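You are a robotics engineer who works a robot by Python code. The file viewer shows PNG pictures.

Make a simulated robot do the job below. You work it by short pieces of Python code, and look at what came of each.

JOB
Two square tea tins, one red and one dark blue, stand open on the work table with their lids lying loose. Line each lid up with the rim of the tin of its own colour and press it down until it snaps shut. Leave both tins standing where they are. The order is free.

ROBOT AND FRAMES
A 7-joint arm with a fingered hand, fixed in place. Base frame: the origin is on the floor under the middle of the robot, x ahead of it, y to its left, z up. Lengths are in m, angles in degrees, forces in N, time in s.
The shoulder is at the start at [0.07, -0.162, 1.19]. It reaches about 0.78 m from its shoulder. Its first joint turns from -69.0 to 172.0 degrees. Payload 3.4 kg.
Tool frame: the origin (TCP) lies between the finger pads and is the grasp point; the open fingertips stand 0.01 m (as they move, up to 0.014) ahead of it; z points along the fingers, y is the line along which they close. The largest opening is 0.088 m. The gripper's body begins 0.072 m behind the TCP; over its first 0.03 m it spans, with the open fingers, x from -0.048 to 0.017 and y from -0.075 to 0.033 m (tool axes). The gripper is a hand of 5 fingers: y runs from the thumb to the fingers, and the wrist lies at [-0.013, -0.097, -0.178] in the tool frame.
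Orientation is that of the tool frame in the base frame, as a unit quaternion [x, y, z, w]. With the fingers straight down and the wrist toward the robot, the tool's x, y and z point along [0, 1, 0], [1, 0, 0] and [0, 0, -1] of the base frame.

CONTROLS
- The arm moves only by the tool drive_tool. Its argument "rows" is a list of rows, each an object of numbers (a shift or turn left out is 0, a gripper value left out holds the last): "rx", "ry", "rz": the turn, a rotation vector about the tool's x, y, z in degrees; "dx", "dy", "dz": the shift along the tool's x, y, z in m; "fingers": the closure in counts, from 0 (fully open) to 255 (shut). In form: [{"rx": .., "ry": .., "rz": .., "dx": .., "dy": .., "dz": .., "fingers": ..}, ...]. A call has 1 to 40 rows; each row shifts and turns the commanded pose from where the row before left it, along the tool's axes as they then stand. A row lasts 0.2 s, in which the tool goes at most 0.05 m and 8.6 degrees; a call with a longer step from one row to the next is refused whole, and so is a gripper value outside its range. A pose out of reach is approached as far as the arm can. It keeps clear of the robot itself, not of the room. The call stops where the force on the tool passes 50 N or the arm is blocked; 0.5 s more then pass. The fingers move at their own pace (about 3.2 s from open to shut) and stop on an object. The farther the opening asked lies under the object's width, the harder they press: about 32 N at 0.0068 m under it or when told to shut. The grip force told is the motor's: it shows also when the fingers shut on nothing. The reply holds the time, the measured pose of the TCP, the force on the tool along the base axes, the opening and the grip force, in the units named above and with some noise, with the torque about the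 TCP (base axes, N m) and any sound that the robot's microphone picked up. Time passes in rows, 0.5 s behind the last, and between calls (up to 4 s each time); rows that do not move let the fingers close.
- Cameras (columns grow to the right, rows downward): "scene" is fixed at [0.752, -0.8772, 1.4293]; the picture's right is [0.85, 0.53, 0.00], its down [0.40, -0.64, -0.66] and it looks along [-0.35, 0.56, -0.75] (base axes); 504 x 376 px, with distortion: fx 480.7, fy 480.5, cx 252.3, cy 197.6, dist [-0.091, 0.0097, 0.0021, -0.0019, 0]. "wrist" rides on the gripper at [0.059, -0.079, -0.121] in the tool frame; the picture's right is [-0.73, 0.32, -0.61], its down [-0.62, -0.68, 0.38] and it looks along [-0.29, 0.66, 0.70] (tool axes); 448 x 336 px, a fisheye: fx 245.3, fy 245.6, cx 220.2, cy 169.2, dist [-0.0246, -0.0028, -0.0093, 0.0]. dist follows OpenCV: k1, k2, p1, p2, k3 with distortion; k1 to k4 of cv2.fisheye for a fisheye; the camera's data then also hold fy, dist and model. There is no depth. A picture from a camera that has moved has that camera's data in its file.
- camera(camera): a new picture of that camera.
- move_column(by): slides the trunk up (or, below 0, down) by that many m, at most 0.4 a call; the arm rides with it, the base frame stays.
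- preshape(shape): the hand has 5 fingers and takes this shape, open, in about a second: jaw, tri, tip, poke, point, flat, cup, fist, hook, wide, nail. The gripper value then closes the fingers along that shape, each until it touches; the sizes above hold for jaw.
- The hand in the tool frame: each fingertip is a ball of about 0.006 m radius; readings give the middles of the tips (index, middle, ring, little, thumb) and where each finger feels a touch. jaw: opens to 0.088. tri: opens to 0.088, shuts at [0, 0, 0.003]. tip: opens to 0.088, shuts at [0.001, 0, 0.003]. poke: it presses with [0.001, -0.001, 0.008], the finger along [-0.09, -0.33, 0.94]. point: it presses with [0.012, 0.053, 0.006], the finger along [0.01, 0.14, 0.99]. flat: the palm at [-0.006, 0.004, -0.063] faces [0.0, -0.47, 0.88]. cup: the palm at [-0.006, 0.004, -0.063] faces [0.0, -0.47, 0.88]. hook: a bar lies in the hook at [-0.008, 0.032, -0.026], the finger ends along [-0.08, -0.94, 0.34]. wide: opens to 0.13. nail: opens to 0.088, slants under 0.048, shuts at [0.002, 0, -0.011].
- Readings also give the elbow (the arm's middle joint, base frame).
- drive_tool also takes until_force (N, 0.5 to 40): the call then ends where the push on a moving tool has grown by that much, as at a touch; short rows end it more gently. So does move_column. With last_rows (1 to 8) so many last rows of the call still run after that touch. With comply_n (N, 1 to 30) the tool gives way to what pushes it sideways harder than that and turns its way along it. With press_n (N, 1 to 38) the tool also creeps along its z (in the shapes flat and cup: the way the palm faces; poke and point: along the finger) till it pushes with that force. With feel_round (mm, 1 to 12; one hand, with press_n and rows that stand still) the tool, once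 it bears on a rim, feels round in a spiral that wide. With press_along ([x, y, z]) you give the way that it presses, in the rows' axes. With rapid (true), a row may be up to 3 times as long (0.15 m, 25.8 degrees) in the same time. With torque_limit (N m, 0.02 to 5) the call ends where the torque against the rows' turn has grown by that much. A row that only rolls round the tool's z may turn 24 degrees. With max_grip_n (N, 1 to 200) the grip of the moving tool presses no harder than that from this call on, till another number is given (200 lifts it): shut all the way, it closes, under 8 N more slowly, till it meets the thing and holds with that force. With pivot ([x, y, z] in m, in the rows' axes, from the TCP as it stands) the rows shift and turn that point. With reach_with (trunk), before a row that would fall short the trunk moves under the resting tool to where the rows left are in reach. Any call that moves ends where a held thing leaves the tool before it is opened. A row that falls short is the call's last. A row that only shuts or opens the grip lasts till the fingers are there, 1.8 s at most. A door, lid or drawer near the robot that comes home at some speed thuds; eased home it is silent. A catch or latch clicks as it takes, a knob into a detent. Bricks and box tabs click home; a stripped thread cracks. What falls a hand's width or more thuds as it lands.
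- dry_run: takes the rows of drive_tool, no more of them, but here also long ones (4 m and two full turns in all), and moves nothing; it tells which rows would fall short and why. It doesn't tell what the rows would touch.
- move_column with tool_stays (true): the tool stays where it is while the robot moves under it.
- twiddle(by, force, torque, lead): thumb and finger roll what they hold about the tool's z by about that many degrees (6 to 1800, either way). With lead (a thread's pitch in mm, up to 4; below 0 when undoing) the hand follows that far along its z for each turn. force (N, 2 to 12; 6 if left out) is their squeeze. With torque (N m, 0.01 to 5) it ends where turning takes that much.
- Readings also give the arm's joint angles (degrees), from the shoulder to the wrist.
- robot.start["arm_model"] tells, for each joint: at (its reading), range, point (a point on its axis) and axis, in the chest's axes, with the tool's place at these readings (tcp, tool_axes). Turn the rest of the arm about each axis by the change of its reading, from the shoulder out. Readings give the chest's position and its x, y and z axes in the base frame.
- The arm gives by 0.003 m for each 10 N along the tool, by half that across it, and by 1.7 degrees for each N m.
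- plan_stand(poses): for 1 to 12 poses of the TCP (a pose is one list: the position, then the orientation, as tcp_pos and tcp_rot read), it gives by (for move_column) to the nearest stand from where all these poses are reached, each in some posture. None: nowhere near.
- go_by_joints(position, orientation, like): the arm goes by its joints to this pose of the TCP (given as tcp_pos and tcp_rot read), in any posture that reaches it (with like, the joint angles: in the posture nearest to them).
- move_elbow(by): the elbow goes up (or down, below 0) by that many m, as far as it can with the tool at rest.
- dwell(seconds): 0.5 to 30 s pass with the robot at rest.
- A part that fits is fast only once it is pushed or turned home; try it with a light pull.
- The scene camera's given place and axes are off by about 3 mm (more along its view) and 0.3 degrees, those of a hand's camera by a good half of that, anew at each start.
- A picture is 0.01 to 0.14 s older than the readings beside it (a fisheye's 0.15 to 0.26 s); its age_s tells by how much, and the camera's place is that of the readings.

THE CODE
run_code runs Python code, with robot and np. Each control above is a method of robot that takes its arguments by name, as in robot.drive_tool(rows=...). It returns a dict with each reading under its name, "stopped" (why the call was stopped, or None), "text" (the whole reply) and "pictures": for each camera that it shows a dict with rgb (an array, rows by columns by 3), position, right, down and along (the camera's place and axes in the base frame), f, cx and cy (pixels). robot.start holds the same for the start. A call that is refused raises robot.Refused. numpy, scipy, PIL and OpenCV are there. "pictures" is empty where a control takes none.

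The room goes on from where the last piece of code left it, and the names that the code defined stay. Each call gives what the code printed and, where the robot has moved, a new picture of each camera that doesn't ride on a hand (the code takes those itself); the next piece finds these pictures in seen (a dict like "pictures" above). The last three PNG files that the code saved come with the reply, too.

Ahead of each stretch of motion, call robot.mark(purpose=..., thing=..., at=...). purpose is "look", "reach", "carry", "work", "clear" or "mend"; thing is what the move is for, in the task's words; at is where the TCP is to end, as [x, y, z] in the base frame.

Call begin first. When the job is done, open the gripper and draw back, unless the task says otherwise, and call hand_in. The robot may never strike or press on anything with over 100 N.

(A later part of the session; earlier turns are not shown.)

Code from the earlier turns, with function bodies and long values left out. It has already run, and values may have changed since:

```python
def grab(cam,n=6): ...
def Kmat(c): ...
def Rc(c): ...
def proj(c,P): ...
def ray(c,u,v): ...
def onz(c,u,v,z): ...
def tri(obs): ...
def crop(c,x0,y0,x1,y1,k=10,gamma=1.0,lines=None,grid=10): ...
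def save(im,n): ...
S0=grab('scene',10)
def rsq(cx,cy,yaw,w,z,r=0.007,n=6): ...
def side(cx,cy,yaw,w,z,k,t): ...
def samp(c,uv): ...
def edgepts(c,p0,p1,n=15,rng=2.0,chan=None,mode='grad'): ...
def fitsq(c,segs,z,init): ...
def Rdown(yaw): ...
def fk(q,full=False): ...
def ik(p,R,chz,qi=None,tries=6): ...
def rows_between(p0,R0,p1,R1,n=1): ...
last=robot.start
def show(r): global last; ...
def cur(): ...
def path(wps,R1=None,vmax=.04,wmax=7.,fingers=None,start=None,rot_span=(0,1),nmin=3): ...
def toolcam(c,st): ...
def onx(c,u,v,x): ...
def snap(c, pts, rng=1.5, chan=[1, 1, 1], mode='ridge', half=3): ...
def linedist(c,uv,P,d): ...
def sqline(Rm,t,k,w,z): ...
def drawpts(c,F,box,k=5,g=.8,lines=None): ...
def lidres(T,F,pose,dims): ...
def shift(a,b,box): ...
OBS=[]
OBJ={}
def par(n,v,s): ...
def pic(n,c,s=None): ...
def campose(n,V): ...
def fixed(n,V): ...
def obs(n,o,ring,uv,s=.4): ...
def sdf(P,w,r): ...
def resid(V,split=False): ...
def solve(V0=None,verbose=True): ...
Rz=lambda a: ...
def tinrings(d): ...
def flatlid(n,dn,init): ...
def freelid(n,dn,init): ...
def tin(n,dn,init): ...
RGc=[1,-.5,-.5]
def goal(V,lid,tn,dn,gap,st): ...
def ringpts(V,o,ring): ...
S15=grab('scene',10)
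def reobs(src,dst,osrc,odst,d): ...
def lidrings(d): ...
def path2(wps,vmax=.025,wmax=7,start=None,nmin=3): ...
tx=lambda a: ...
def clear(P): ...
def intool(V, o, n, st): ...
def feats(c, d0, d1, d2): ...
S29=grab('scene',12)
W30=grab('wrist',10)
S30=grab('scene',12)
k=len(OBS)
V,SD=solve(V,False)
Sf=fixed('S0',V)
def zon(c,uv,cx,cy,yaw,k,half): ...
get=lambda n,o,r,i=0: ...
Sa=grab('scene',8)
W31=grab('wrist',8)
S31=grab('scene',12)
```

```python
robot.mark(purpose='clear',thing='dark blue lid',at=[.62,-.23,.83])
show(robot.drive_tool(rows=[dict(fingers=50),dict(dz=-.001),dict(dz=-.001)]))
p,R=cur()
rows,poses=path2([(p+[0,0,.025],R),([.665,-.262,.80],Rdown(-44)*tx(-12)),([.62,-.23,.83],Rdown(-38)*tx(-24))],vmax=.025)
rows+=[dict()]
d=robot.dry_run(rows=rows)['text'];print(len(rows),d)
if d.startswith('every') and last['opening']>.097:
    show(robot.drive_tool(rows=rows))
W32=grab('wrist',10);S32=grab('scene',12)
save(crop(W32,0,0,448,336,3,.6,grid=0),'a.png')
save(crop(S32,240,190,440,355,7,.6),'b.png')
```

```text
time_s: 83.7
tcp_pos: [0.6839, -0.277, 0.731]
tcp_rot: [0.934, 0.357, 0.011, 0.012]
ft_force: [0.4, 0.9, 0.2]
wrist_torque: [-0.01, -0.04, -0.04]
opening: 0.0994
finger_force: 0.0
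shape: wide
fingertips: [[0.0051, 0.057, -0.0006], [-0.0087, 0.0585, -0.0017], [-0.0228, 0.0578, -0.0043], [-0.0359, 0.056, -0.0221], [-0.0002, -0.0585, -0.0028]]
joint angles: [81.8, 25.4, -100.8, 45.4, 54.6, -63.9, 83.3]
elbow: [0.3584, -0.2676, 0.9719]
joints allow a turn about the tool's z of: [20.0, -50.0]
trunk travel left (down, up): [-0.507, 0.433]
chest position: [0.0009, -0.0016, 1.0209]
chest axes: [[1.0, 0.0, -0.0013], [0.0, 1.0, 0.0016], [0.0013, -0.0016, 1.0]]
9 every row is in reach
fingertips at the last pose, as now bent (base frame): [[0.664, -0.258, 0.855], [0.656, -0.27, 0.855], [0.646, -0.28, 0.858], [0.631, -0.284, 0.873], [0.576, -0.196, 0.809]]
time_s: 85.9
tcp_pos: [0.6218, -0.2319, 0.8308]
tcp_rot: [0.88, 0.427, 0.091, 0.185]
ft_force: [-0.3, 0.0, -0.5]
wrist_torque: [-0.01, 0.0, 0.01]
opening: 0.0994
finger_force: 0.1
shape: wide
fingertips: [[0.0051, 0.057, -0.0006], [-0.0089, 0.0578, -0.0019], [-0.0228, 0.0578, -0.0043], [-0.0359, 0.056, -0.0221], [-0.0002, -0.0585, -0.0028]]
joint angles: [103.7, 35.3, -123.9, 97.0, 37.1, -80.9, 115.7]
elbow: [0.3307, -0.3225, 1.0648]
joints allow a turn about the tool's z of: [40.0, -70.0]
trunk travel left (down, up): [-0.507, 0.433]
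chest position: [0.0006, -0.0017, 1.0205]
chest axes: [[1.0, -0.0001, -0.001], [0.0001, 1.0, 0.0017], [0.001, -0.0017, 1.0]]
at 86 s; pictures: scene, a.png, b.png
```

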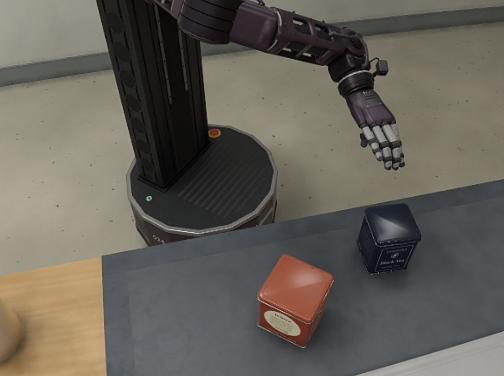

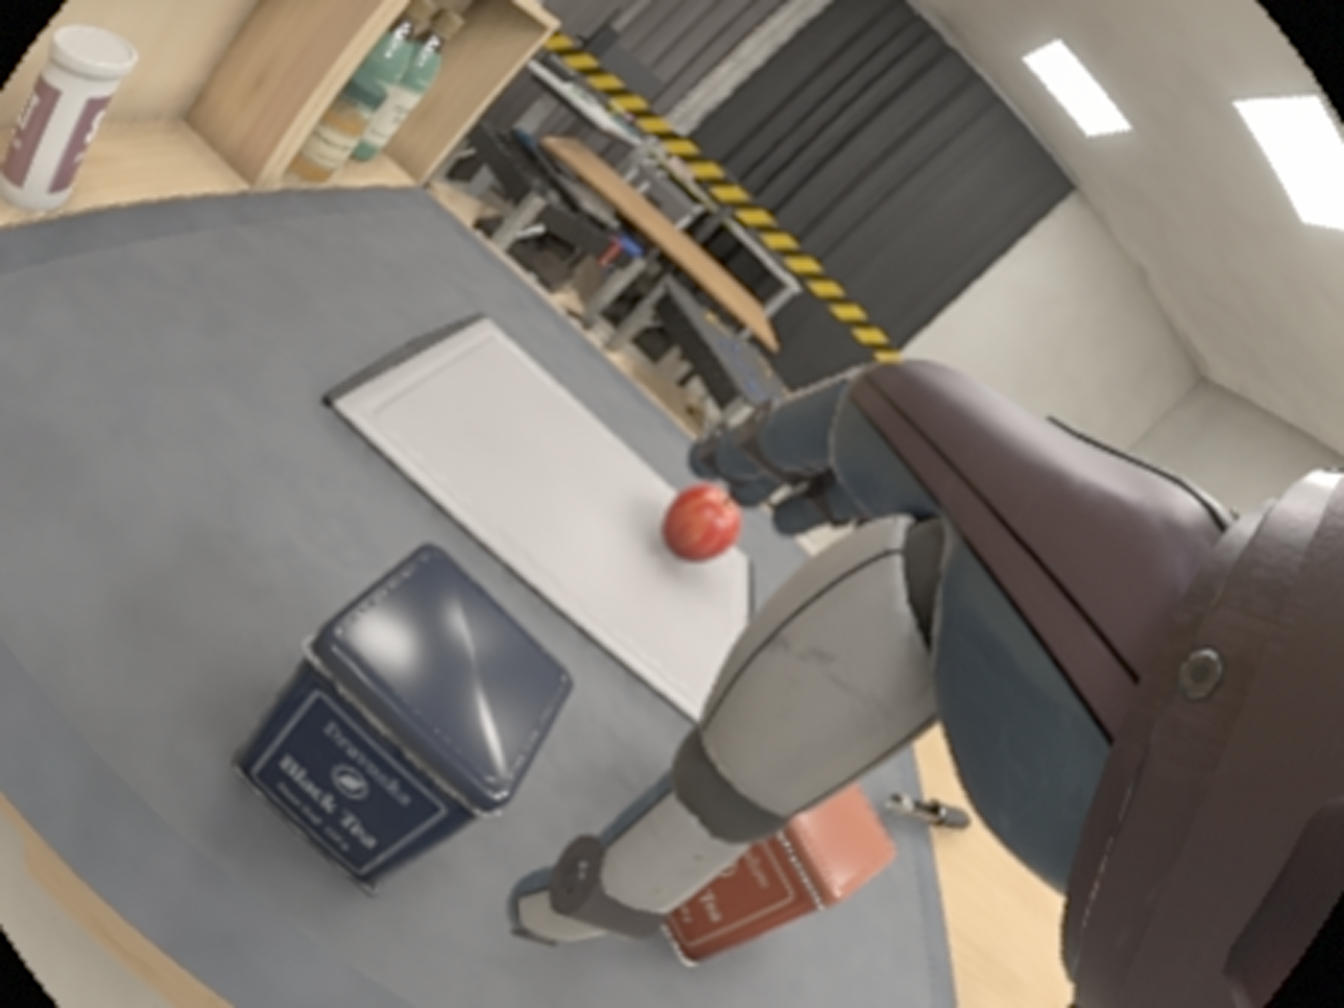

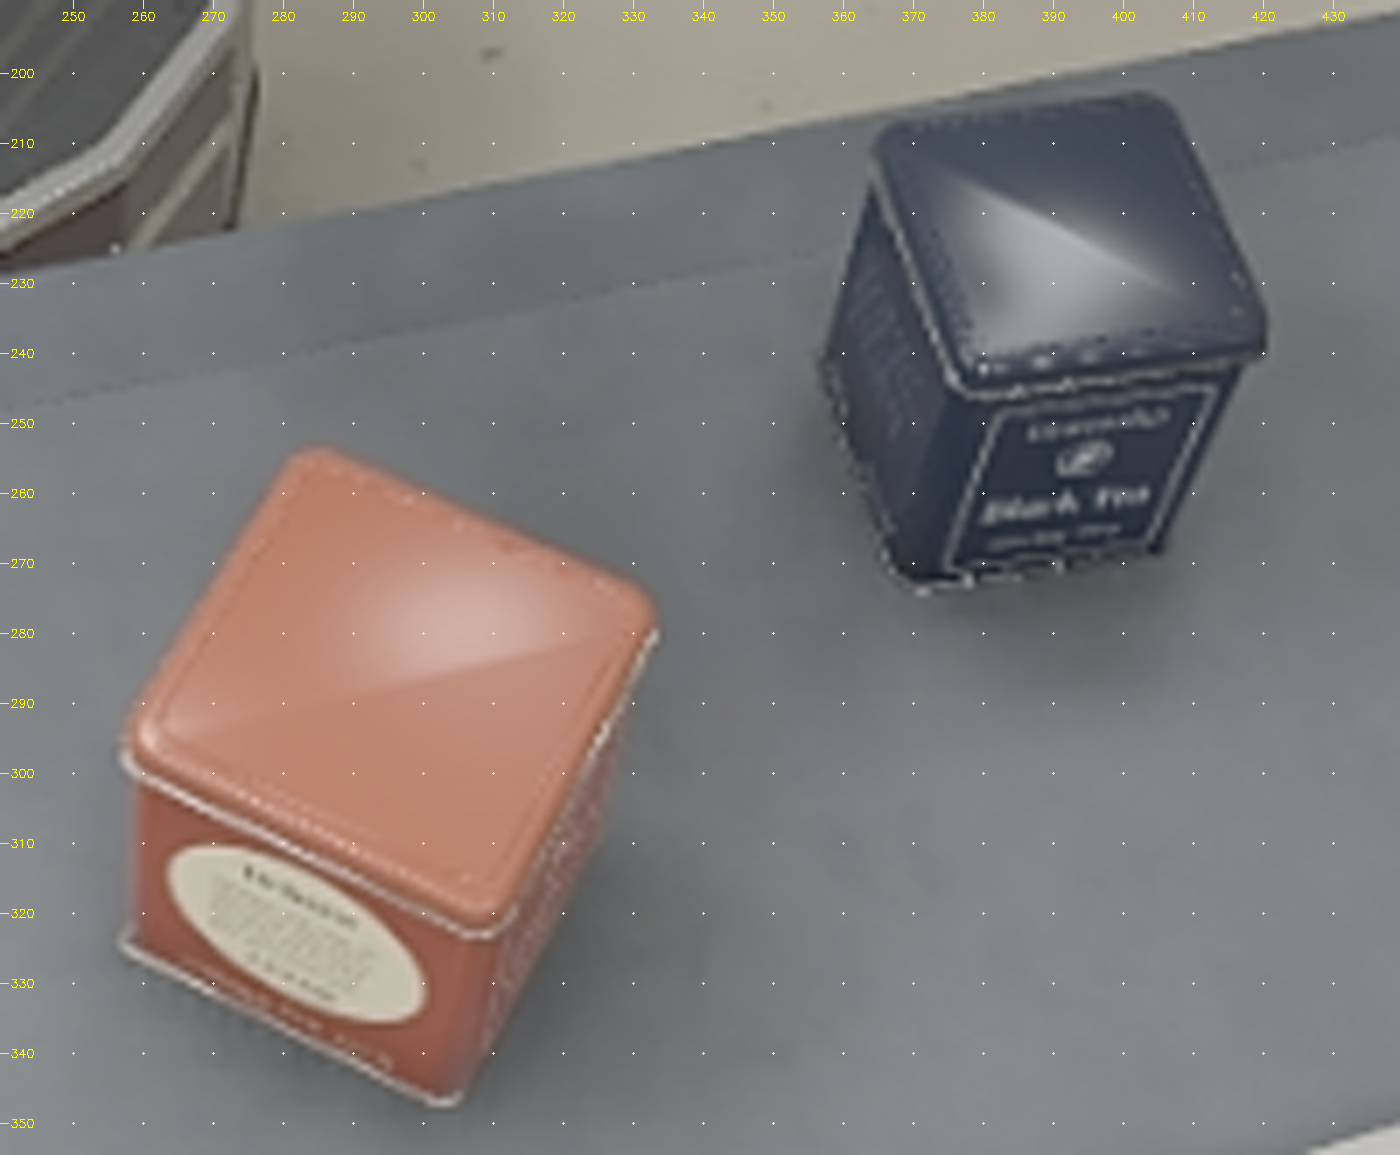

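```python
print('blue body',shift(S29,S32,(368,250,410,276)),'lid',shift(S29,S32,(362,204,376,220)),shift(S29,S32,(412,226,424,244)),shift(S29,S32,(368,232,379,249)))
print('red body',shift(S15,S32,(262,315,300,345)),'lid',shift(S15,S32,(296,314,314,326)),shift(S15,S32,(253,288,272,306)))
print('tins since start',shift(S0,S32,(368,250,410,276)),shift(S0,S32,(262,315,300,345)))
```

```text
blue body (array([-0.2, -0.4]), 0.9) lid (array([-0.6,  0. ]), 0.96) (array([-0.2, -0.4]), 0.96) (array([-0.2,  0. ]), 0.81)
red body (array([0. , 0.2]), 0.99) lid (array([0.2, 0.4]), 0.76) (array([0.2, 0. ]), 0.83)
tins since start (array([ 0.4, -0.4]), 0.88) (array([0.2, 0.4]), 0.98)
at 86 s; pictures: none, as the robot has not moved
```

Request:
hand_in()

```text
Handed in.
```

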